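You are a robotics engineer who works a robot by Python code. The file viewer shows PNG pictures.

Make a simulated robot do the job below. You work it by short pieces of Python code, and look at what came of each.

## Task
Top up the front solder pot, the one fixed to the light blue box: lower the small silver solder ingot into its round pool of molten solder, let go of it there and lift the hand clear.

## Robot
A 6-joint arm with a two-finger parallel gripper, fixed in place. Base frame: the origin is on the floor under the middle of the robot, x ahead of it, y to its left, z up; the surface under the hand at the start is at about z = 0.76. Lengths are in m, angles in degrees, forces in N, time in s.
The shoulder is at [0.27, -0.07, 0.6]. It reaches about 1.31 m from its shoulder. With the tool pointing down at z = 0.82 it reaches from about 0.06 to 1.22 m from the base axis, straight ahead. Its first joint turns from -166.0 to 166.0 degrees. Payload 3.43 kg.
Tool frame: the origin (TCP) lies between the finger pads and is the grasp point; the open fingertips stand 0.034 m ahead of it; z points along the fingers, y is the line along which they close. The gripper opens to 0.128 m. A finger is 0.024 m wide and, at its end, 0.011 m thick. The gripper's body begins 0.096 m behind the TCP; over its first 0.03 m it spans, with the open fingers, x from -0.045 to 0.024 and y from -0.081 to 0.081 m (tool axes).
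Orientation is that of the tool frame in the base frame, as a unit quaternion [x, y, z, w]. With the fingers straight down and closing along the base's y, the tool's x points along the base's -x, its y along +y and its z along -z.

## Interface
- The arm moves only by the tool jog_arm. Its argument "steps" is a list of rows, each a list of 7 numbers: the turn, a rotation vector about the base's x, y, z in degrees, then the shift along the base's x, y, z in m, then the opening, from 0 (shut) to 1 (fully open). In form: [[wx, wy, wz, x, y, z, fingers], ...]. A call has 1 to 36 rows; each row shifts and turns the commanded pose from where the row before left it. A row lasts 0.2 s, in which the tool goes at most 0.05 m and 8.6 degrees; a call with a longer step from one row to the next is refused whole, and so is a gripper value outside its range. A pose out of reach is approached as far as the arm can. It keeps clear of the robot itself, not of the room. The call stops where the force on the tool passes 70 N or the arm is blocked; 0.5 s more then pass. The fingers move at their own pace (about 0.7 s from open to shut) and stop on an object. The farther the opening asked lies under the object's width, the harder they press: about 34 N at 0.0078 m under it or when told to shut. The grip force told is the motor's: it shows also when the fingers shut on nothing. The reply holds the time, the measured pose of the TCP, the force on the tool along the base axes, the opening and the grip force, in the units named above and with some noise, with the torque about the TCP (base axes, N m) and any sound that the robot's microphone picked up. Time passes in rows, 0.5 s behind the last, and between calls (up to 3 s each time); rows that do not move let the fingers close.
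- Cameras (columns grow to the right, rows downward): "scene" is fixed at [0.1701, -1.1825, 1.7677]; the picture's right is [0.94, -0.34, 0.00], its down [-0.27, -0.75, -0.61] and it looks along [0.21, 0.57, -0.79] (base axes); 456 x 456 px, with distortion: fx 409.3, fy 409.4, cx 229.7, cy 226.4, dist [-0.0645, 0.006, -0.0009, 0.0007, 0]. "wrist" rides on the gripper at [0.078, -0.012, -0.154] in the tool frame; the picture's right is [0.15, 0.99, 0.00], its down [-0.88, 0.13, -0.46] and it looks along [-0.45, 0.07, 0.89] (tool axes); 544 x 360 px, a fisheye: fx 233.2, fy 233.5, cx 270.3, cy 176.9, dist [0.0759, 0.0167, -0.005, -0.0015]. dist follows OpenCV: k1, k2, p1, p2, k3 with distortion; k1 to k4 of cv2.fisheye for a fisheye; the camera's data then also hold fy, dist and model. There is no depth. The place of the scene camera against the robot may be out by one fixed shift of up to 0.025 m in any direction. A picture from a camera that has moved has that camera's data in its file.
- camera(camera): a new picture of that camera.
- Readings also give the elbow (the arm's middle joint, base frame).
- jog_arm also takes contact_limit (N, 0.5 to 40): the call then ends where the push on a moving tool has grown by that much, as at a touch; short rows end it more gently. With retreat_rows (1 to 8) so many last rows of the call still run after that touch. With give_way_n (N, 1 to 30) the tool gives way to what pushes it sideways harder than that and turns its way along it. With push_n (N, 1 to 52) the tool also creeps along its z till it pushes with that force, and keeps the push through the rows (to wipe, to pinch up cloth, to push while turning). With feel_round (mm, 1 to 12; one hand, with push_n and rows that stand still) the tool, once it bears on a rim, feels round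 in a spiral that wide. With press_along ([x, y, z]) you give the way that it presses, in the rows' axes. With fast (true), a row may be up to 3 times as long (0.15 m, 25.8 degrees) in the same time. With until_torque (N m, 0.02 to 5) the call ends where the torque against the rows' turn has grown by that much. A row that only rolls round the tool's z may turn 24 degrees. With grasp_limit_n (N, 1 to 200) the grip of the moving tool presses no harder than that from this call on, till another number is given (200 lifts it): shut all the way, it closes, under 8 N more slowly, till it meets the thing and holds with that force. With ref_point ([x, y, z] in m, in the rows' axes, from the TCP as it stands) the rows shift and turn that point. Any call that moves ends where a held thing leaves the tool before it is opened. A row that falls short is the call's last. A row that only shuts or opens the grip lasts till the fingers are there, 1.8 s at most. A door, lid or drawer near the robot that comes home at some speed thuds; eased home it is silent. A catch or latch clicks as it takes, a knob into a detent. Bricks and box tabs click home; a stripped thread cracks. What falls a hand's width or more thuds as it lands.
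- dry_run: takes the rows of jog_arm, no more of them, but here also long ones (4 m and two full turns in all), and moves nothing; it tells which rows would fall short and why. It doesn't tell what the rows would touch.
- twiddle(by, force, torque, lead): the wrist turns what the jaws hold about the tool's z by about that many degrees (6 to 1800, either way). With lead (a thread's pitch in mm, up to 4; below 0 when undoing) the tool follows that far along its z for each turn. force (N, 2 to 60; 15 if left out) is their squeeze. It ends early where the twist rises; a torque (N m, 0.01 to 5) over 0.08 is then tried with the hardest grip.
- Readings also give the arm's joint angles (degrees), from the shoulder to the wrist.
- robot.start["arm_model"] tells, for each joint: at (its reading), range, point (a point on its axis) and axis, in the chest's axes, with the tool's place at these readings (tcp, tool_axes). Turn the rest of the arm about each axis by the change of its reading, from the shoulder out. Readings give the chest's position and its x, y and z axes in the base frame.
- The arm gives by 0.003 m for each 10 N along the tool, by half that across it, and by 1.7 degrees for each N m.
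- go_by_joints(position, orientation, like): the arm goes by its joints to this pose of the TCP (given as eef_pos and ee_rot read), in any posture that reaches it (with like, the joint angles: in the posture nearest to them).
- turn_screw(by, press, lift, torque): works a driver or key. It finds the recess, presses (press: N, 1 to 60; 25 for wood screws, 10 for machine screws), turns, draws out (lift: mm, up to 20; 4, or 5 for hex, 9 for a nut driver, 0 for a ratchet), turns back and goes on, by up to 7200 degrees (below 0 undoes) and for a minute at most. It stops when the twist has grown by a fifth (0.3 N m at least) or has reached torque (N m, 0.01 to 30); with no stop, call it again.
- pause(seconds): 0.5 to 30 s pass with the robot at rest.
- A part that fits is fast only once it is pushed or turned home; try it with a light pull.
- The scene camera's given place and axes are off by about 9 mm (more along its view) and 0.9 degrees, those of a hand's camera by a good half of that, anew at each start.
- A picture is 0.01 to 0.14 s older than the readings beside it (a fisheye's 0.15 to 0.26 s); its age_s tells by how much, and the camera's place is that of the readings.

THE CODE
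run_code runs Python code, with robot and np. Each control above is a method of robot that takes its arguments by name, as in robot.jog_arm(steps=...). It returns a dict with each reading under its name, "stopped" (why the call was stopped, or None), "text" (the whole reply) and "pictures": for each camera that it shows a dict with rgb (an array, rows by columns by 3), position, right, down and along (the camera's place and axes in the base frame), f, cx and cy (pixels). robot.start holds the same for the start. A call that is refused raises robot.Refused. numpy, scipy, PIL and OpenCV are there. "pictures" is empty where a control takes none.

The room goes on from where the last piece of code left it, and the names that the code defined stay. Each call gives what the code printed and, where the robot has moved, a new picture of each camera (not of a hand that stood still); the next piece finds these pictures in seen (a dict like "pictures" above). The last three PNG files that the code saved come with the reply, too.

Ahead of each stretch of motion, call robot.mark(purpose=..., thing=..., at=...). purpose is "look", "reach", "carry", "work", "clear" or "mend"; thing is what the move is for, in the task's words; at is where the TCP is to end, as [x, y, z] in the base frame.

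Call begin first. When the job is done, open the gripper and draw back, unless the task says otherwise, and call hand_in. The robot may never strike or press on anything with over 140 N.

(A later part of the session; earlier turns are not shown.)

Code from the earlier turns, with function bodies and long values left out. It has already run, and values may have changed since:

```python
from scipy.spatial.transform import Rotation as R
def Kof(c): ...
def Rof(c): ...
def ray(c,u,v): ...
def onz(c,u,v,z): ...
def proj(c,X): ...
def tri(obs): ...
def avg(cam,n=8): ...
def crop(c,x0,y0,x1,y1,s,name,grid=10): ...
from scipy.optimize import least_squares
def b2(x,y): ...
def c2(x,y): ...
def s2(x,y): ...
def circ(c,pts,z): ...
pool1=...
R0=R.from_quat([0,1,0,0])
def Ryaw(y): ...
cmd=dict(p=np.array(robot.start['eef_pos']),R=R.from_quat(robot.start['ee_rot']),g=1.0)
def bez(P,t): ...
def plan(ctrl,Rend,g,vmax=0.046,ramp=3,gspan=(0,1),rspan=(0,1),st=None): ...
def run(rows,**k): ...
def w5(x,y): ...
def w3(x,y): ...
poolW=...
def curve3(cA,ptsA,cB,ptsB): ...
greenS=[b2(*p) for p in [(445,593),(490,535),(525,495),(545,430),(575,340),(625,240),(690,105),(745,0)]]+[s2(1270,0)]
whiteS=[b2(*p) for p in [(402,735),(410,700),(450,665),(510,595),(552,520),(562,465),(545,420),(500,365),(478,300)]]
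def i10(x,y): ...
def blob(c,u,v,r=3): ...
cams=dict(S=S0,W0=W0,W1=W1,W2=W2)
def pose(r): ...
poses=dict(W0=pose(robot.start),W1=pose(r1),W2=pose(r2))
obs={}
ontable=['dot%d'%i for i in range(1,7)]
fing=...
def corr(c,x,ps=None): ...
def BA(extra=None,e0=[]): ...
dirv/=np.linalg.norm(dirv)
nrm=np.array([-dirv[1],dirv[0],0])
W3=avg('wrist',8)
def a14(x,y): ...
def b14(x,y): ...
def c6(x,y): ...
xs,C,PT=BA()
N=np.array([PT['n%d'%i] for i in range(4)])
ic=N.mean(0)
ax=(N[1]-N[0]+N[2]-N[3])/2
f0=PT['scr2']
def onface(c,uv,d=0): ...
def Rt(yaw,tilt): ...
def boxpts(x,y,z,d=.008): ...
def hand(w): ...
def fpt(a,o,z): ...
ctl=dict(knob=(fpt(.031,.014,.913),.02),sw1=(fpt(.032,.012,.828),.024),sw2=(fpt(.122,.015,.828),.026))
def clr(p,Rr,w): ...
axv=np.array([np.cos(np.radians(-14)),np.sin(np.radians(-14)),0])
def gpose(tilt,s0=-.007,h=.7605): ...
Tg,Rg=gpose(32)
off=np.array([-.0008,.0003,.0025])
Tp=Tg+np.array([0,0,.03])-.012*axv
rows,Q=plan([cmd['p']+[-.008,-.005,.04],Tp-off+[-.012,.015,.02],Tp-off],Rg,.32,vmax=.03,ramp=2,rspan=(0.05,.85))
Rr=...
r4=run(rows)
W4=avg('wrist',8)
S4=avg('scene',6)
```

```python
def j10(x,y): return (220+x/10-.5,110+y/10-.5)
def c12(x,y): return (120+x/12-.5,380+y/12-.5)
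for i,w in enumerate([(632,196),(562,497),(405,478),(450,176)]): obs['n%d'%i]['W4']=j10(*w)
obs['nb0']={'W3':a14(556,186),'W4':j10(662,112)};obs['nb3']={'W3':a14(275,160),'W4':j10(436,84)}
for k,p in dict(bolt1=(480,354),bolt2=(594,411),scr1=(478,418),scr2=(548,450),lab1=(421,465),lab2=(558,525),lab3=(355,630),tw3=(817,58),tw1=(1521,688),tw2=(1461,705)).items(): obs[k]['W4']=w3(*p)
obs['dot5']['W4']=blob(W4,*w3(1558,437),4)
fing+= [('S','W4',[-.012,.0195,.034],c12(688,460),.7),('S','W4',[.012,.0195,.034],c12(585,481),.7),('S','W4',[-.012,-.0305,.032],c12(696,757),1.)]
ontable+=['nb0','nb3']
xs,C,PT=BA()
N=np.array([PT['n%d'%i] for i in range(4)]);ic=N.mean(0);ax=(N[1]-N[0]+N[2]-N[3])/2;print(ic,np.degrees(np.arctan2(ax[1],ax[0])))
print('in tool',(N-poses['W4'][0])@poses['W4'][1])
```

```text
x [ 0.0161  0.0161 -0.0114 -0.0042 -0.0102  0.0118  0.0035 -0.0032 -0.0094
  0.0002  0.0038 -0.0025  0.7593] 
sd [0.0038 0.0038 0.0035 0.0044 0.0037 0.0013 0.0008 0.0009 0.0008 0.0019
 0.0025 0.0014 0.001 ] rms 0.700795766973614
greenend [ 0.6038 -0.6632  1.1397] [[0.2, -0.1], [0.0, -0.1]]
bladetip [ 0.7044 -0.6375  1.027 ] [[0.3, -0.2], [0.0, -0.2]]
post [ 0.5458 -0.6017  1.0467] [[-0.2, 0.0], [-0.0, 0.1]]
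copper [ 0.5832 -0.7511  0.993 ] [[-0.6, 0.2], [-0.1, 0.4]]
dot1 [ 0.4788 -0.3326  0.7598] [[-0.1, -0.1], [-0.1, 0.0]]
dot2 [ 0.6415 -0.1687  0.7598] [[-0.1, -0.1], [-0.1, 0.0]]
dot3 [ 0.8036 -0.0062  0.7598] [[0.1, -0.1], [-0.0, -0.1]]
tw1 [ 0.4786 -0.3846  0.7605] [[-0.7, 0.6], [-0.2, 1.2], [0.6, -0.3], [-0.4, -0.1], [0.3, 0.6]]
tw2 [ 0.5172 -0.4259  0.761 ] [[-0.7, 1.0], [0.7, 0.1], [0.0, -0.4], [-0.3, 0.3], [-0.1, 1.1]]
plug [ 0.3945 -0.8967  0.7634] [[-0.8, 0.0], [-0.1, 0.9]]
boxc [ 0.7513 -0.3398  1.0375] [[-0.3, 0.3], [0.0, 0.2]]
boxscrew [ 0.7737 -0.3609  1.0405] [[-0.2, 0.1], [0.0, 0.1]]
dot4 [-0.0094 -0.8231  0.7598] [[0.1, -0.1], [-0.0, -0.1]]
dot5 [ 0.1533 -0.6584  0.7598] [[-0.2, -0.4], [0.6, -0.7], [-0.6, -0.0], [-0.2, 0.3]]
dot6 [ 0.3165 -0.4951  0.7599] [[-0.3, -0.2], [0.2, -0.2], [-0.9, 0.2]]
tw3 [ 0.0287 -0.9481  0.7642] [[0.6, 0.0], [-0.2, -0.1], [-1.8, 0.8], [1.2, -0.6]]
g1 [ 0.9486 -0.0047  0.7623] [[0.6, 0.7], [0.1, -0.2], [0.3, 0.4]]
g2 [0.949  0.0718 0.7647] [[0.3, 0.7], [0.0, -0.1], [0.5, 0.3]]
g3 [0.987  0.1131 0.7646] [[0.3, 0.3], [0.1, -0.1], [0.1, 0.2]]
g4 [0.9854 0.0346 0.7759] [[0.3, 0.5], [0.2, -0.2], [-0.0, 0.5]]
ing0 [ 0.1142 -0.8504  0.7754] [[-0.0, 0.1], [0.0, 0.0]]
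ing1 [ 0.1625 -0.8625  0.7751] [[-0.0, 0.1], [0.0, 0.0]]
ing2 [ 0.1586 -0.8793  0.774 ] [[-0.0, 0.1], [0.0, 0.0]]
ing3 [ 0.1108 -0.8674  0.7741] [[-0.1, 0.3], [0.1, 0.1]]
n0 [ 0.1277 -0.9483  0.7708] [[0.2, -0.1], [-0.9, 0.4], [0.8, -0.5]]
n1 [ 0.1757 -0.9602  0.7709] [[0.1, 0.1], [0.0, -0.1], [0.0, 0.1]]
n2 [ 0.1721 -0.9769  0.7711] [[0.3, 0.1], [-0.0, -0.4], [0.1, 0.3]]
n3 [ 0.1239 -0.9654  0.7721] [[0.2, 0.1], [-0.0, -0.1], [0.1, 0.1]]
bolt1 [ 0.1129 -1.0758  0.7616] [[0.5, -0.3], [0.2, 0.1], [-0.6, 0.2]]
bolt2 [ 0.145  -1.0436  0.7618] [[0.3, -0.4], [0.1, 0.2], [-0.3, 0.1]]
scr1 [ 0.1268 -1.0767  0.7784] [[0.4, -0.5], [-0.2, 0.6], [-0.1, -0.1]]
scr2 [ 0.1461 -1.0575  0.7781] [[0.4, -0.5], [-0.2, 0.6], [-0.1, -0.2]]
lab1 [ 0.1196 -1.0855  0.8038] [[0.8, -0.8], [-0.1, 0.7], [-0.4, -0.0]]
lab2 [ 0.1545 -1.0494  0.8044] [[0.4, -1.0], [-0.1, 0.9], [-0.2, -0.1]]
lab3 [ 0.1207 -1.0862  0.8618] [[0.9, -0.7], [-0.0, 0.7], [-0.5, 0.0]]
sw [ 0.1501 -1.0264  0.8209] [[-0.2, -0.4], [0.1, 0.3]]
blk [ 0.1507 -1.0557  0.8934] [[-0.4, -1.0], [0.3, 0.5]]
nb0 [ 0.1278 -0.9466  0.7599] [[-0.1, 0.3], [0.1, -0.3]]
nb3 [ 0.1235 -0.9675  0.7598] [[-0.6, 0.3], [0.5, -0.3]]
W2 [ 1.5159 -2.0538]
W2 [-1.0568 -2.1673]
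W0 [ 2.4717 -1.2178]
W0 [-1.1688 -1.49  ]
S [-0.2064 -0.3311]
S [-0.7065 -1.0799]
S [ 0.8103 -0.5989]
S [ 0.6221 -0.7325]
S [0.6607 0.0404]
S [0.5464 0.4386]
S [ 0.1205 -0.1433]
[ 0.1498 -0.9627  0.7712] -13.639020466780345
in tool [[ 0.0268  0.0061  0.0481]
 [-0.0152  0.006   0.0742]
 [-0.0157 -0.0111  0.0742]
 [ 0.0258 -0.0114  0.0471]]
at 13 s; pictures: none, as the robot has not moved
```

```python
off=np.array(r4['eef_pos'])-cmd['p'];print(off)
Tg,Rg=gpose(32,s0=-.007,h=.7615);print(Tg)
robot.mark(purpose="reach",thing="small silver solder ingot",at=Tg.tolist())
rows,Q=plan([Tg-off+[0,0,.012],Tg-off],Rg,.32,vmax=.008,ramp=1)
r5=run(rows,contact_limit=5)
W5=avg('wrist',6);S5=avg('scene',4)
crop(W5,220,110,330,220,10,'b.png',5)
crop(S5,120,380,210,456,12,'c.png',5)
```

```text
[0.0001 0.0012 0.0026]
[ 0.1354 -0.9591  0.7967]
t: 15.0
eef_pos: [0.1342, -0.9596, 0.7971]
ee_rot: [0.115, 0.955, -0.034, 0.273]
wrist_force: [0.0, -0.9, 0.0]
wrist_torque: [-0.01, 0.0, 0.0]
width: 0.039
finger_force: 0.0
joint angles: [107.3, 40.3, 0.0, 54.2, 32.0, 87.8, -95.4]
elbow: [0.1477, -0.457, 1.0069]
joints allow a turn about the tool's z of: [260.0, -70.0]
chest position: [0.2705, -0.0013, 0.5988]
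chest axes: [[1.0, 0.0, -0.0008], [0.0, 1.0, 0.0036], [0.0008, -0.0036, 1.0]]
at 15 s; pictures: scene, wrist, b.png, c.png
```

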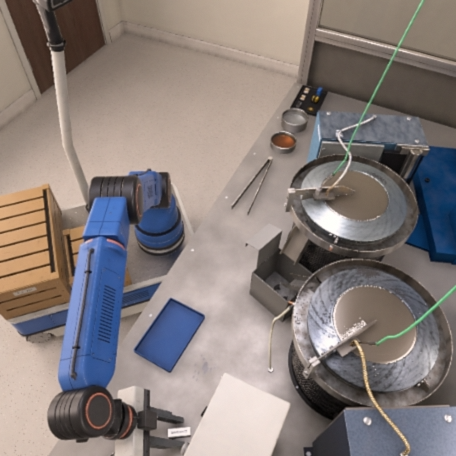

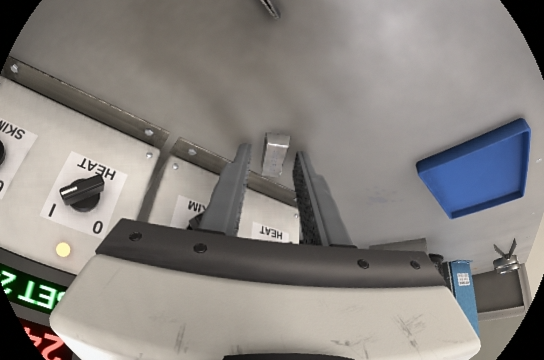

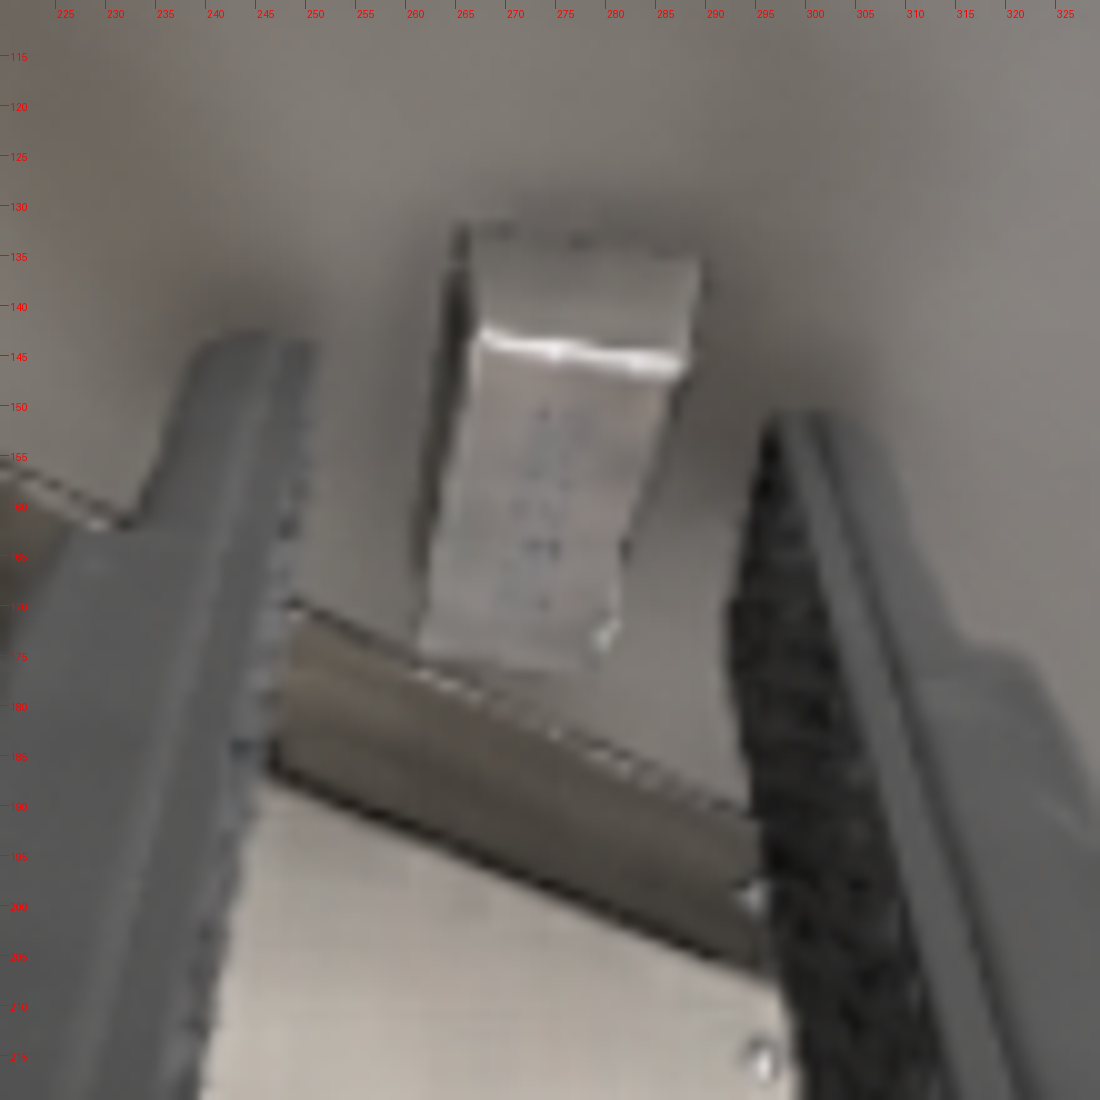

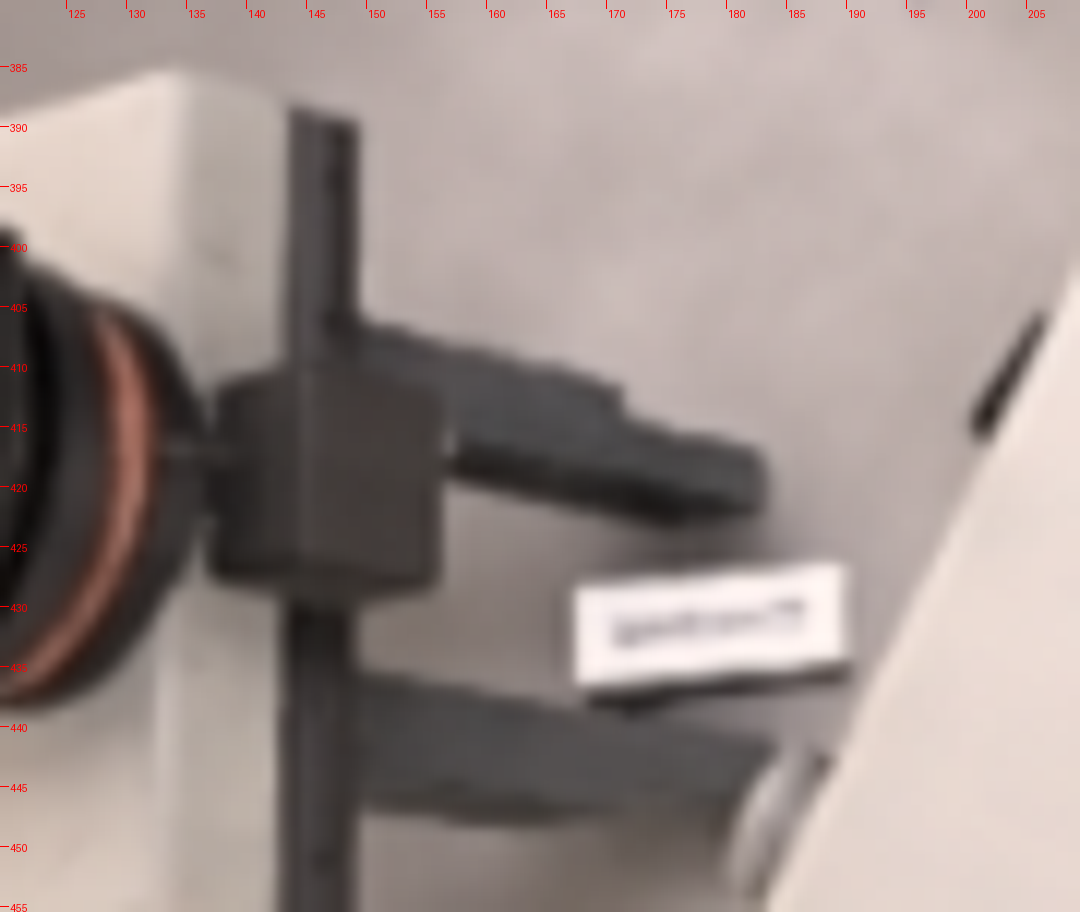

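```python
cams['W5']=W5;poses['W5']=pose(r5)
r6=run([[0,0,0,0,0,0,0.0]])
W6=avg('wrist',6);S6=avg('scene',4)
crop(W6,220,110,330,220,10,'b.png',5)
crop(S6,120,380,210,456,12,'c.png',5)
for z in [1.0,1.005,1.01,1.015,1.02]:
    print(z,circ(C['S'],pool1,z),circ(C['W1'],poolW,z))
print('green');G=curve3(C['W1'],[w5(176,610),w5(120,630),w5(60,672),w5(3,730)],C['S'],greenS)
print('white');Wh=curve3(C['W1'],[w5(*p) for p in [(535,545),(500,595),(492,670),(510,750),(560,820),(650,875),(750,903),(890,912)]],C['S'],whiteS)
```

```text
t: 15.8
eef_pos: [0.134, -0.9605, 0.7959]
ee_rot: [0.115, 0.955, -0.034, 0.273]
wrist_force: [0.8, 0.8, 0.3]
mean force: [-0.37, 0.03, -0.04]
wrist_torque: [-0.02, -0.06, 0.0]
width: 0.0201
finger_force: 33.7
joint angles: [107.3, 40.4, 0.0, 54.0, 32.0, 87.8, -95.3]
elbow: [0.1497, -0.4575, 1.0043]
joints allow a turn about the tool's z of: [260.0, -70.0]
chest position: [0.2704, -0.0013, 0.5988]
chest axes: [[1.0, 0.0, -0.0007], [0.0, 1.0, 0.0036], [0.0007, -0.0036, 1.0]]
1.0 (array([ 0.717 , -0.6279,  0.0839]), np.float64(0.0028082535317300733)) (array([ 0.715 , -0.6506,  0.0869]), np.float64(0.0021089276573234977))
1.005 (array([ 0.7135, -0.6315,  0.0833]), np.float64(0.0027896889780758133)) (array([ 0.712 , -0.6467,  0.0856]), np.float64(0.002076374251840471))
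1.01 (array([ 0.71  , -0.635 ,  0.0828]), np.float64(0.0027711244230533283)) (array([ 0.709 , -0.6427,  0.0842]), np.float64(0.002043820846528599))
1.015 (array([ 0.7065, -0.6386,  0.0822]), np.float64(0.002752559872207627)) (array([ 0.7059, -0.6388,  0.0829]), np.float64(0.0020112674416307846))
1.02 (array([ 0.703 , -0.6421,  0.0817]), np.float64(0.0027339953178365795)) (array([ 0.7029, -0.6349,  0.0815]), np.float64(0.0019787140374277618))
green
[ 0.6038 -0.6631  1.1399] 0.0 [333.2434 173.9926]
[ 0.603  -0.6681  1.1529] 0.2 [335.3075 171.3323]
[ 0.6057 -0.6717  1.1694] 0.1 [339.0915 166.4551]
[ 0.6109 -0.6747  1.1861] 0.0 [343.8645 160.9405]
white
[ 0.6272 -0.6338  1.0374] 0.0 [327.0509 193.9649]
[ 0.6341 -0.6326  1.059 ] 0.0 [331.2248 186.7408]
[ 0.6501 -0.6292  1.0741] 0.0 [337.9711 179.6171]
[ 0.6683 -0.6199  1.0863] 0.1 [344.103  171.3825]
[ 0.6864 -0.6053  1.0913] 0.0 [348.2769 163.929 ]
[ 0.7039 -0.5822  1.0892] 0.1 [349.6758 156.533 ]
[ 0.7151 -0.5561  1.0832] 0.0 [347.6983 150.403 ]
[ 0.7393 -0.5287  1.0522] 0.0 [347.7633 150.575 ]
at 16 s; pictures: scene, wrist, b.png, c.png
```

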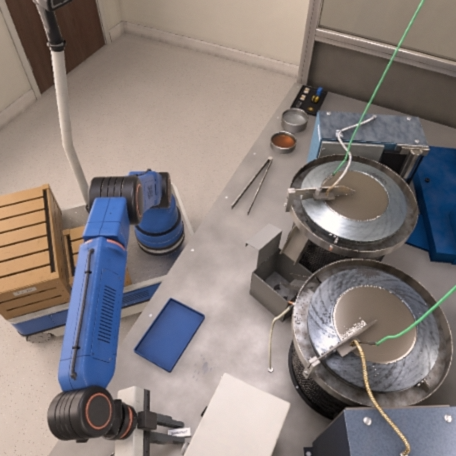

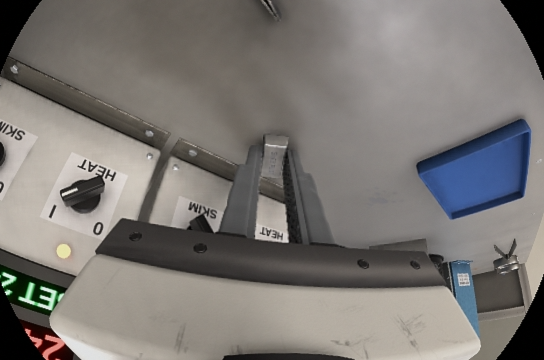

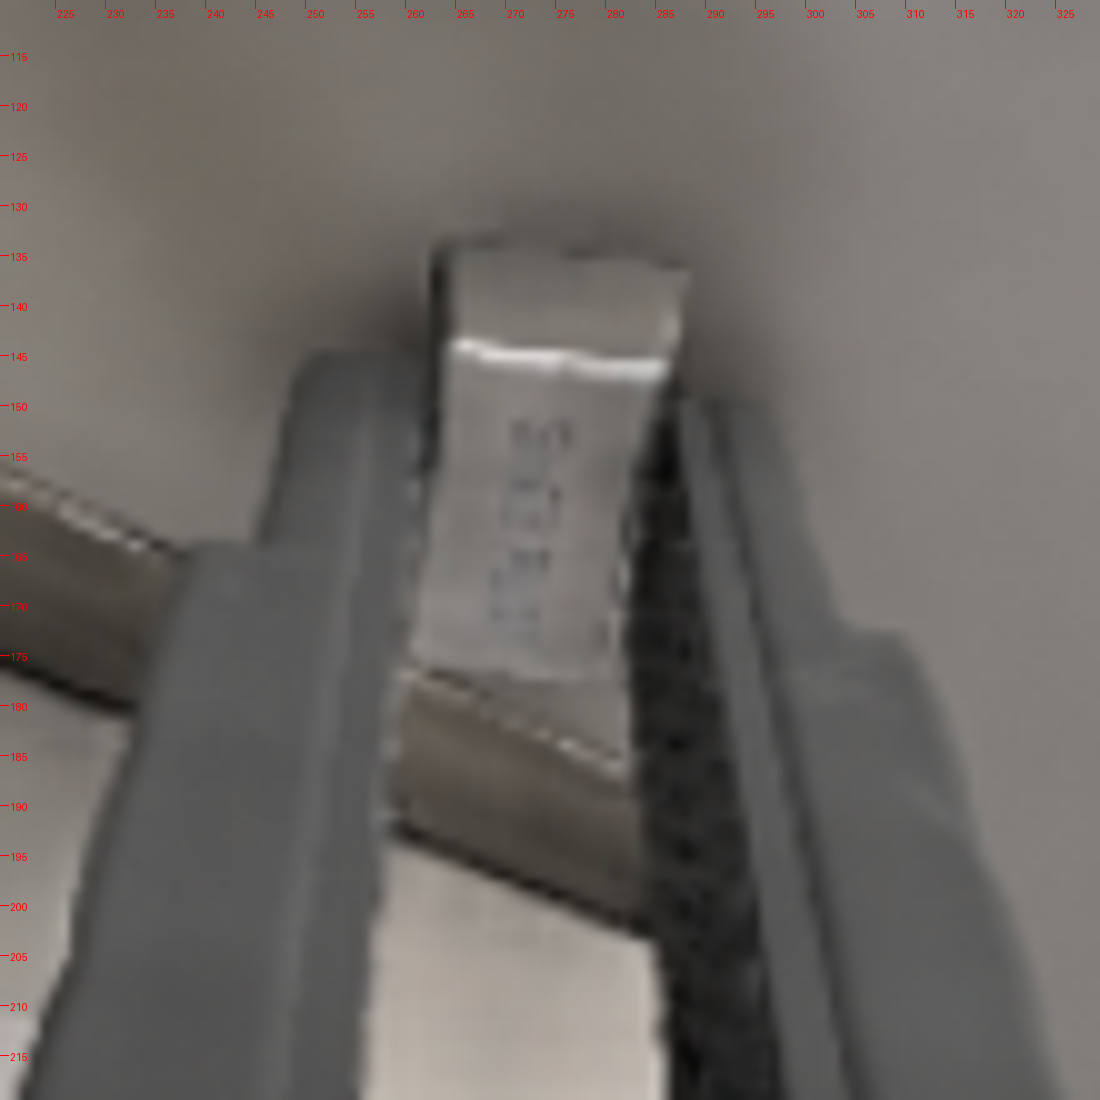

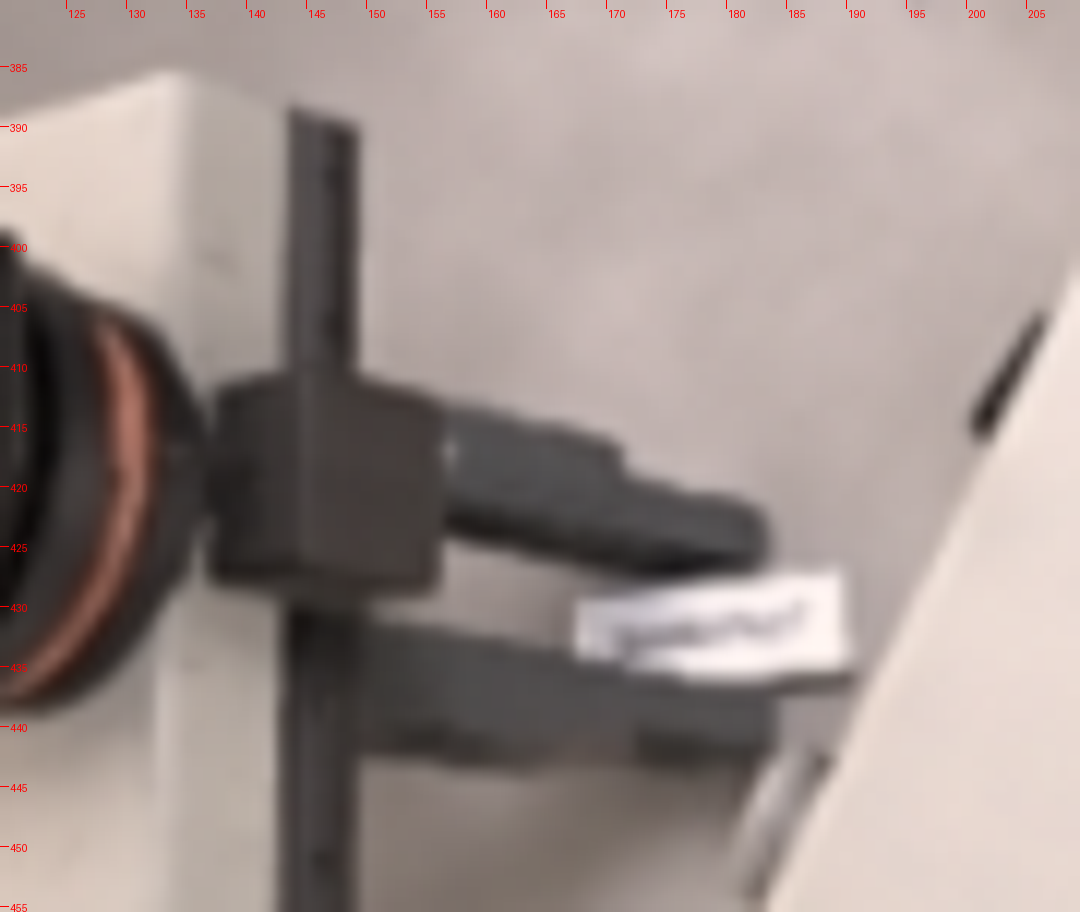

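```python
AM=robot.start['arm_model'];chP=np.array([0.2707,-0.0006,0.5988])
def fk(q):
    Rm=np.eye(3);t=np.zeros(3);pts=[]
    for i in range(7):
        a=np.array(AM['axis'][i]);p=np.array(AM['point'][i]);pts.append(Rm@p+t+chP)
        if np.linalg.norm(a)<.5: continue
        Ri=R.from_rotvec(a/np.linalg.norm(a)*np.radians(q[i]-AM['at'][i])).as_matrix();t=t+Rm@(p-Ri@p);Rm=Rm@Ri
    return Rm@np.array(AM['tcp'])+t+chP,R.from_matrix(Rm@np.array(AM['tool_axes']).T),pts
def ik(p,Rr,q0):
    def f(x):
        q=np.insert(x,2,0);P_,R_,_=fk(q);return np.r_[(P_-p)*100,(R_*Rr.inv()).as_rotvec()*30]
    return np.insert(least_squares(f,np.delete(q0,2)).x,2,0)
print(fk(r6['joint angles'])[0])
def dens(P_,d=.008):
    P_=np.array(P_,float);return np.concatenate([np.linspace(a,b,max(2,int(np.linalg.norm(b-a)/d))) for a,b in zip(P_[:-1],P_[1:])])
def ony(c,uv,y): d=ray(c,*uv);return c['position']+d*(y-c['position'][1])/d[1]
gtop=ony(C['S'],greenS[-1],-.70);print(gtop)
th=np.linspace(0,2*np.pi,80)
def ring(x,y,z,r_): return np.stack([x+r_*np.cos(th),y+r_*np.sin(th),z+0*th],1)
OB=dict(green=dens([[.615,-.645,1.03],*G,gtop]),white=dens([*Wh[:7],[.71,-.52,1.085],[.72,-.47,1.06]]),blade=dens([PT['post'],[.68,-.632,1.045],PT['bladetip']]),
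 pots=np.r_[ring(.706,-.639,1.015,.16),ring(.565,-.955,1.02,.165),dens([[.41,-.97,1.05],[.57,-.95,1.05]])],hood=boxpts((.37,.50),(-.72,-.60),(.76,.96),.02),
 ctl=np.array([fpt(a,.004,z) for a in np.arange(-.2,.165,.015) for z in np.arange(.76,1.05,.015)]+[fpt(.031,.03,.915),fpt(.03,.028,.83),fpt(.122,.03,.83)]),box=boxpts((.70,1.0),(-.5,-.33),(1.03,1.04),.02))
from scipy.spatial import cKDTree
KT={k:cKDTree(v) for k,v in OB.items()}
p6,R6=pose(r6)
ingT=(boxpts((-.025,.025),(-.0105,.0105),(0,.012),.006)@R.from_euler('z',-14,degrees=True).as_matrix().T+np.r_[ic[:2],.7593]-p6)@R6
ingT[:,1]-=ingT[:,1].mean()
def check(rows,st,q,w=.02,show=True,held=True):
    p=st['p']+off;Rr=st['R'];H=np.concatenate(list(hand(w).values())+([ingT] if held else []))
    for row in rows:
        p=p+row[3:6];Rr=R.from_rotvec(row[:3],degrees=True)*Rr;q=ik(p,Rr,q);pts=fk(q)[2];X=p+Rr.apply(H);A=dens([pts[3],pts[4],pts[5]])
        if show: print(p.round(3),q.round(0),{k:round(float(min(t.query(X)[0].min(),t.query(A)[0].min()-.055)),3) for k,t in KT.items()})
    return q
cA=np.array([.37,-.60,1.13]);RA=Rt(-100,30)
rowsA,QA=plan([cmd['p']+[-.02,.03,.10],(0.17,-.72,1.06),cA-off],RA,0.0,vmax=.045,rspan=(.12,1))
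qA=check(rowsA,cmd,np.array(r6['joint angles']))
stA=dict(p=cA-off,R=RA,g=0.)
RB=Rt(-150,16);cB=np.array([.748,-.668,1.115])
rowsB,QB=plan([(.52,-.51,1.19),(.70,-.46,1.22),(.765,-.67,1.22),cB-off],RB,0.0,st=stA,vmax=.04,rspan=(0,.8))
print();qB=check(rowsB,stA,qA)
def wcam(p,Rr):
    c=dict(W6);M=Rr.as_matrix()@R6.T;c['position']=p+M@(W6['position']-p6)
    for k in('right','down','along'): c[k]=M@W6[k]
    return c
print(np.c_[OB['green'][::4],proj(wcam(cA,RA),OB['green'][::4])])
print(robot.dry_run(steps=rowsA)['text'])
```

```text
[ 0.1321 -0.9574  0.8022]
[ 0.6415 -0.7     1.5108]
[ 0.134 -0.956  0.805] [107.  40.   0.  54.  32.  88. -95.] {'green': 0.446, 'white': 0.454, 'blade': 0.368, 'pots': 0.288, 'hood': 0.206, 'ctl': 0.04, 'box': 0.496}
[ 0.132 -0.947  0.825] [107.  39.   0.  53.  32.  90. -94.] {'green': 0.447, 'white': 0.456, 'blade': 0.37, 'pots': 0.285, 'hood': 0.211, 'ctl': 0.043, 'box': 0.495}
[ 0.132 -0.928  0.855] [108.  37.   0.  54.  32.  91. -94.] {'green': 0.449, 'white': 0.459, 'blade': 0.372, 'pots': 0.281, 'hood': 0.22, 'ctl': 0.044, 'box': 0.492}
[ 0.137 -0.901  0.889] [108.  31.   0.  60.  32.  88. -88.] {'green': 0.449, 'white': 0.463, 'blade': 0.375, 'pots': 0.268, 'hood': 0.24, 'ctl': 0.055, 'box': 0.481}
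[ 0.145 -0.871  0.921] [108.  26.   0.  65.  31.  84. -81.] {'green': 0.447, 'white': 0.468, 'blade': 0.381, 'pots': 0.253, 'hood': 0.221, 'ctl': 0.084, 'box': 0.468}
[ 0.157 -0.841  0.95 ] [107.  20.   0.  70.  30.  80. -74.] {'green': 0.43, 'white': 0.453, 'blade': 0.385, 'pots': 0.236, 'hood': 0.206, 'ctl': 0.104, 'box': 0.456}
[ 0.172 -0.81   0.978] [106.  15.   0.  74.  28.  77. -66.] {'green': 0.397, 'white': 0.425, 'blade': 0.358, 'pots': 0.223, 'hood': 0.187, 'ctl': 0.119, 'box': 0.447}
[ 0.189 -0.779  1.004] [105.  10.   0.  78.  26.  74. -57.] {'green': 0.364, 'white': 0.399, 'blade': 0.33, 'pots': 0.213, 'hood': 0.163, 'ctl': 0.138, 'box': 0.443}
[ 0.209 -0.748  1.029] [103.   5.   0.  81.  22.  72. -47.] {'green': 0.332, 'white': 0.373, 'blade': 0.303, 'pots': 0.207, 'hood': 0.142, 'ctl': 0.161, 'box': 0.443}
[ 0.232 -0.718  1.052] [100.   1.   0.  83.  18.  71. -35.] {'green': 0.301, 'white': 0.349, 'blade': 0.277, 'pots': 0.203, 'hood': 0.128, 'ctl': 0.187, 'box': 0.443}
[ 0.258 -0.689  1.073] [ 95.  -2.   0.  84.  12.  70. -23.] {'green': 0.272, 'white': 0.325, 'blade': 0.249, 'pots': 0.202, 'hood': 0.118, 'ctl': 0.214, 'box': 0.41}
[ 0.287 -0.661  1.092] [90. -5.  0. 84.  5. 71. -9.] {'green': 0.244, 'white': 0.3, 'blade': 0.224, 'pots': 0.204, 'hood': 0.114, 'ctl': 0.244, 'box': 0.374}
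[ 0.318 -0.635  1.109] [84. -7.  0. 84. -2. 73.  5.] {'green': 0.217, 'white': 0.274, 'blade': 0.203, 'pots': 0.208, 'hood': 0.118, 'ctl': 0.276, 'box': 0.34}
[ 0.345 -0.616  1.121] [78. -8.  0. 83. -8. 75. 16.] {'green': 0.197, 'white': 0.255, 'blade': 0.183, 'pots': 0.194, 'hood': 0.124, 'ctl': 0.302, 'box': 0.313}
[ 0.363 -0.605  1.127] [ 75.  -8.   0.  83. -12.  78.  24.] {'green': 0.184, 'white': 0.244, 'blade': 0.168, 'pots': 0.182, 'hood': 0.13, 'ctl': 0.319, 'box': 0.298}
[ 0.37 -0.6   1.13] [ 73.  -8.   0.  82. -13.  79.  26.] {'green': 0.179, 'white': 0.239, 'blade': 0.163, 'pots': 0.177, 'hood': 0.132, 'ctl': 0.325, 'box': 0.291}

[ 0.377 -0.596  1.133] [ 72.  -8.   0.  82. -14.  80.  28.] {'green': 0.174, 'white': 0.237, 'blade': 0.158, 'pots': 0.173, 'hood': 0.135, 'ctl': 0.332, 'box': 0.287}
[ 0.393 -0.587  1.139] [ 69.  -7.   0.  80. -16.  82.  33.] {'green': 0.164, 'white': 0.227, 'blade': 0.145, 'pots': 0.163, 'hood': 0.141, 'ctl': 0.347, 'box': 0.277}
[ 0.419 -0.573  1.149] [ 65.  -6.   0.  78. -18.  87.  40.] {'green': 0.149, 'white': 0.209, 'blade': 0.128, 'pots': 0.15, 'hood': 0.15, 'ctl': 0.372, 'box': 0.262}
[ 0.454 -0.557  1.161] [ 60.  -5.   0.  75. -20.  92.  49.] {'green': 0.132, 'white': 0.186, 'blade': 0.112, 'pots': 0.139, 'hood': 0.161, 'ctl': 0.404, 'box': 0.248}
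[ 0.49  -0.544  1.171] [ 55.  -2.   0.  70. -22.  98.  57.] {'green': 0.119, 'white': 0.166, 'blade': 0.106, 'pots': 0.133, 'hood': 0.172, 'ctl': 0.435, 'box': 0.22}
[ 0.527 -0.534  1.181] [ 51.   1.   0.  65. -23. 103.  64.] {'green': 0.109, 'white': 0.151, 'blade': 0.102, 'pots': 0.131, 'hood': 0.183, 'ctl': 0.465, 'box': 0.191}
[ 0.566 -0.53   1.19 ] [ 47.   5.   0.  59. -23. 109.  71.] {'green': 0.103, 'white': 0.133, 'blade': 0.108, 'pots': 0.133, 'hood': 0.197, 'ctl': 0.493, 'box': 0.166}
[ 0.604 -0.532  1.197] [ 45.  10.   0.  51. -23. 114.  76.] {'green': 0.1, 'white': 0.113, 'blade': 0.117, 'pots': 0.138, 'hood': 0.213, 'ctl': 0.517, 'box': 0.148}
[ 0.643 -0.541  1.202] [ 43.  17.   0.  40. -23. 120.  81.] {'green': 0.096, 'white': 0.092, 'blade': 0.121, 'pots': 0.147, 'hood': 0.231, 'ctl': 0.537, 'box': 0.139}
[ 0.678 -0.559  1.203] [ 43.  26.   0.  24. -24. 129.  83.] {'green': 0.096, 'white': 0.074, 'blade': 0.119, 'pots': 0.159, 'hood': 0.248, 'ctl': 0.55, 'box': 0.136}
[ 0.708 -0.584  1.199] [ 43.  35.   0.  10. -25. 135.  85.] {'green': 0.101, 'white': 0.062, 'blade': 0.111, 'pots': 0.142, 'hood': 0.242, 'ctl': 0.556, 'box': 0.103}
[ 0.732 -0.614  1.188] [ 44.  36.   0.  10. -23. 133.  90.] {'green': 0.104, 'white': 0.054, 'blade': 0.099, 'pots': 0.122, 'hood': 0.227, 'ctl': 0.555, 'box': 0.091}
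[ 0.746 -0.645  1.167] [ 45.  38.   0.  10. -22. 130.  90.] {'green': 0.108, 'white': 0.061, 'blade': 0.086, 'pots': 0.1, 'hood': 0.211, 'ctl': 0.547, 'box': 0.079}
[ 0.75  -0.663  1.142] [ 46.  40.   0.  10. -22. 129.  90.] {'green': 0.107, 'white': 0.065, 'blade': 0.074, 'pots': 0.081, 'hood': 0.197, 'ctl': 0.538, 'box': 0.069}
[ 0.749 -0.668  1.123] [ 46.  41.   0.  10. -21. 129.  90.] {'green': 0.105, 'white': 0.063, 'blade': 0.062, 'pots': 0.069, 'hood': 0.189, 'ctl': 0.533, 'box': 0.063}
[ 0.748 -0.668  1.115] [ 46.  41.   0.  10. -21. 129.  90.] {'green': 0.104, 'white': 0.06, 'blade': 0.056, 'pots': 0.065, 'hood': 0.186, 'ctl': 0.531, 'box': 0.06}
[[  0.615   -0.645    1.03   467.1165 136.1147]
 [  0.6113  -0.651    1.0666 473.4003 161.5431]
 [  0.6075  -0.657    1.1033 479.1204 189.9805]
 [  0.6038  -0.6631   1.1399 483.8631 221.3314]
 [  0.6057  -0.6717   1.1694 487.4907 249.2123]
 [  0.6117  -0.6754   1.1944 494.7473 271.9458]
 [  0.6149  -0.678    1.2277 501.5107 302.7175]
 [  0.618   -0.6805   1.261  506.7014 333.8799]
 [  0.6211  -0.6831   1.2943 510.1286 364.7073]
 [  0.6243  -0.6857   1.3276 511.7221 394.5   ]
 [  0.6274  -0.6883   1.3609 511.5342 422.659 ]
 [  0.6306  -0.6909   1.3942 509.7205 448.7359]
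 [  0.6337  -0.6935   1.4276 506.5073 472.451 ]
 [  0.6368  -0.6961   1.4609 502.1551 493.6836]
 [  0.64    -0.6987   1.4942 496.9282 512.4436]]
every row is in reach
at 16 s; pictures: scene, wrist
```

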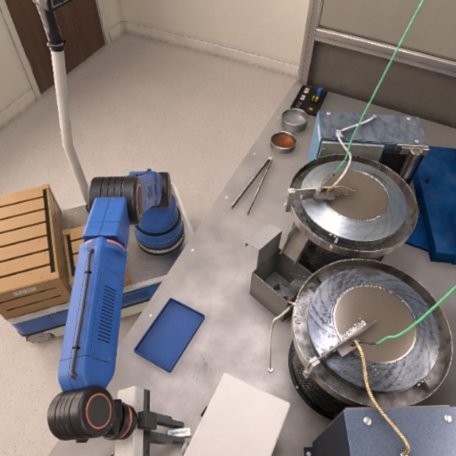

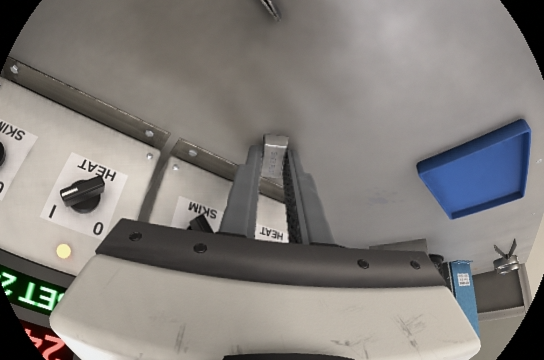

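```python
pc=np.array([.706,-.639,1.015]);icT=ingT.mean(0)
Hs=np.concatenate(list(hand(.034).values())+[ingT])[::2]
def relpose(xy,yaw,tilt,dz=0):
    Rr=Rt(yaw,tilt);I=Rr.apply(ingT);p=np.r_[xy,0]-Rr.apply(icT);p[2]=pc[2]+dz-I[:,2].min();return p,Rr
def ev(p,Rr,q0=np.array([50,20,0,45,-10,100,50.])):
    q=ik(p,Rr,q0);P_,_,pts=fk(q);X=p+Rr.apply(Hs);A=dens([pts[3],pts[4],pts[5]])
    return q,np.linalg.norm(P_-p),{k:round(float(min(KT[k].query(X)[0].min(),KT[k].query(A)[0].min()-.055)),3) for k in('green','white','blade')}
res=[]
for ang in(-75,-60,-45,-30,-15,0):
  for rad in(.048,):
    xy=pc[:2]+rad*np.array([np.cos(np.radians(ang)),np.sin(np.radians(ang))])
    for yaw in(-70,-85,-100,-115,-130):
        for tilt in(12,20,28):
            p,Rr=relpose(xy,yaw,tilt);q,e_,c=ev(p,Rr);rim=.0825-np.linalg.norm((p+Rr.apply(ingT))[:,:2]-pc[:2],axis=1).max()
            res.append((min(c.values()),ang,yaw,tilt,q.round(0),round(e_,3),c,round(rim,3)))
for x in sorted([x for x in res if x[4][5]<114 and x[5]<.002],key=lambda x:-x[0])[:30]: print(x)
```

```text
(0.026, -75, -115, 12, array([ 50.,  27.,   0.,  42., -11., 106.,  61.]), np.float64(0.0), {'green': 0.029, 'white': 0.042, 'blade': 0.026}, np.float64(0.008))
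(0.026, -60, -100, 12, array([ 50.,  25.,   0.,  45.,  -9., 102.,  48.]), np.float64(0.0), {'green': 0.036, 'white': 0.045, 'blade': 0.026}, np.float64(0.008))
(0.026, -45, -85, 12, array([50., 24.,  0., 47., -7., 99., 34.]), np.float64(0.0), {'green': 0.047, 'white': 0.049, 'blade': 0.026}, np.float64(0.008))
(0.026, -30, -70, 12, array([50., 22.,  0., 49., -4., 97., 19.]), np.float64(0.0), {'green': 0.052, 'white': 0.051, 'blade': 0.026}, np.float64(0.008))
(0.025, -60, -100, 20, array([ 47.,  21.,   0.,  53., -16.,  93.,  50.]), np.float64(0.0), {'green': 0.043, 'white': 0.037, 'blade': 0.025}, np.float64(0.008))
(0.025, -45, -85, 20, array([ 48.,  19.,   0.,  57., -12.,  89.,  36.]), np.float64(0.0), {'green': 0.047, 'white': 0.038, 'blade': 0.025}, np.float64(0.008))
(0.025, -30, -70, 20, array([48., 17.,  0., 59., -7., 85., 21.]), np.float64(0.0), {'green': 0.052, 'white': 0.039, 'blade': 0.025}, np.float64(0.008))
(0.024, -75, -85, 12, array([51., 23.,  0., 48., -7., 99., 32.]), np.float64(0.0), {'green': 0.025, 'white': 0.048, 'blade': 0.024}, np.float64(0.007))
(0.024, -75, -85, 28, array([ 48.,  14.,   0.,  66., -17.,  78.,  37.]), np.float64(0.0), {'green': 0.028, 'white': 0.024, 'blade': 0.024}, np.float64(0.007))
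(0.024, -60, -70, 12, array([52., 23.,  0., 49., -4., 97., 18.]), np.float64(0.0), {'green': 0.029, 'white': 0.055, 'blade': 0.024}, np.float64(0.007))
(0.024, -60, -70, 20, array([51., 17.,  0., 59., -7., 85., 19.]), np.float64(0.0), {'green': 0.03, 'white': 0.044, 'blade': 0.024}, np.float64(0.007))
(0.024, -60, -70, 28, array([ 49.,  12.,   0.,  68., -10.,  73.,  21.]), np.float64(0.0), {'green': 0.03, 'white': 0.031, 'blade': 0.024}, np.float64(0.007))
(0.024, -30, -85, 12, array([49., 24.,  0., 48., -7., 99., 35.]), np.float64(0.0), {'green': 0.055, 'white': 0.045, 'blade': 0.024}, np.float64(0.01))
(0.024, -15, -70, 12, array([49., 22.,  0., 51., -4., 97., 20.]), np.float64(0.0), {'green': 0.06, 'white': 0.044, 'blade': 0.024}, np.float64(0.01))
(0.023, -75, -85, 20, array([ 50.,  18.,   0.,  58., -11.,  88.,  34.]), np.float64(0.0), {'green': 0.025, 'white': 0.037, 'blade': 0.023}, np.float64(0.007))
(0.023, -75, -100, 12, array([ 51.,  25.,   0.,  46.,  -9., 102.,  47.]), np.float64(0.0), {'green': 0.026, 'white': 0.042, 'blade': 0.023}, np.float64(0.007))
(0.023, -75, -100, 28, array([ 46.,  17.,   0.,  62., -23.,  85.,  53.]), np.float64(0.0), {'green': 0.042, 'white': 0.026, 'blade': 0.023}, np.float64(0.007))
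(0.023, -75, -115, 20, array([ 47.,  23.,   0.,  50., -19.,  99.,  64.]), np.float64(0.0), {'green': 0.044, 'white': 0.037, 'blade': 0.023}, np.float64(0.008))
(0.023, -75, -130, 12, array([ 50.,  29.,   0.,  38., -13., 110.,  76.]), np.float64(0.0), {'green': 0.045, 'white': 0.045, 'blade': 0.023}, np.float64(0.01))
(0.023, -60, -85, 12, array([51., 24.,  0., 47., -7., 99., 33.]), np.float64(0.0), {'green': 0.037, 'white': 0.048, 'blade': 0.023}, np.float64(0.007))
(0.023, -60, -85, 28, array([ 47.,  14.,   0.,  65., -17.,  78.,  38.]), np.float64(0.0), {'green': 0.04, 'white': 0.028, 'blade': 0.023}, np.float64(0.007))
(0.023, -60, -115, 12, array([ 49.,  27.,   0.,  41., -11., 106.,  62.]), np.float64(0.0), {'green': 0.041, 'white': 0.045, 'blade': 0.023}, np.float64(0.01))
(0.023, -45, -70, 12, array([51., 23.,  0., 49., -4., 97., 19.]), np.float64(0.0), {'green': 0.041, 'white': 0.054, 'blade': 0.023}, np.float64(0.007))
(0.023, -45, -70, 20, array([49., 17.,  0., 59., -7., 85., 20.]), np.float64(0.0), {'green': 0.041, 'white': 0.043, 'blade': 0.023}, np.float64(0.007))
(0.023, -45, -70, 28, array([ 48.,  13.,   0.,  68., -10.,  74.,  22.]), np.float64(0.0), {'green': 0.041, 'white': 0.031, 'blade': 0.023}, np.float64(0.007))
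(0.023, -45, -85, 28, array([ 46.,  15.,   0.,  65., -18.,  79.,  39.]), np.float64(0.0), {'green': 0.052, 'white': 0.026, 'blade': 0.023}, np.float64(0.008))
(0.023, -45, -100, 12, array([ 49.,  25.,   0.,  44., -10., 102.,  49.]), np.float64(0.0), {'green': 0.046, 'white': 0.045, 'blade': 0.023}, np.float64(0.01))
(0.023, -45, -130, 12, array([ 48.,  30.,   0.,  37., -13., 111.,  77.]), np.float64(0.0), {'green': 0.07, 'white': 0.05, 'blade': 0.023}, np.float64(0.017))
(0.023, -30, -70, 28, array([ 47.,  12.,   0.,  68., -11.,  74.,  23.]), np.float64(0.0), {'green': 0.051, 'white': 0.025, 'blade': 0.023}, np.float64(0.008))
(0.023, -30, -115, 12, array([ 47.,  27.,   0.,  42., -12., 106.,  64.]), np.float64(0.0), {'green': 0.064, 'white': 0.045, 'blade': 0.023}, np.float64(0.017))
at 16 s; pictures: none, as the robot has not moved
```

```python
cA=np.array([.37,-.61,1.14]);RA=Rt(-96,30)
rowsA,QA=plan([cmd['p']+[-.02,.03,.10],(0.17,-.73,1.07),cA-off],RA,0.0,vmax=.042,rspan=(.12,1))
qA=check(rowsA,cmd,np.array(r6['joint angles']),show=False)
d=robot.dry_run(steps=rowsA)['text'];print(len(rowsA),d,qA)
if d.startswith('every row'):
    robot.mark(purpose="carry",thing="small silver solder ingot",at=[0.74,-0.655,1.06])
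    r7=run(rowsA)
    W7=avg('wrist',8);S7=avg('scene',6);cams['W7']=W7;poses['W7']=pose(r7)
    crop(W7,0,0,544,360,3,'a.png',20)
    crop(W7,220,110,330,220,10,'b.png',5)
    crop(W7,364,40,544,360,4,'c.png',10)
```

```text
17 every row is in reach [ 74.522   -6.8057   0.      80.1701 -10.854   78.646   20.9322]
t: 19.6
eef_pos: [0.3711, -0.6116, 1.14]
ee_rot: [0.716, 0.649, -0.191, 0.173]
wrist_force: [-0.3, 0.2, -1.1]
wrist_torque: [0.07, -0.03, -0.02]
width: 0.0201
finger_force: 33.5
joint angles: [74.9, -6.7, 0.0, 79.6, -10.4, 79.1, 20.3]
elbow: [0.2603, -0.0471, 1.1749]
joints allow a turn about the tool's z of: [150.0, -190.0]
chest position: [0.2709, -0.0013, 0.5987]
chest axes: [[1.0, 0.0001, -0.0012], [-0.0001, 1.0, 0.0015], [0.0012, -0.0015, 1.0]]
at 20 s; pictures: scene, wrist, a.png, b.png, c.png
```

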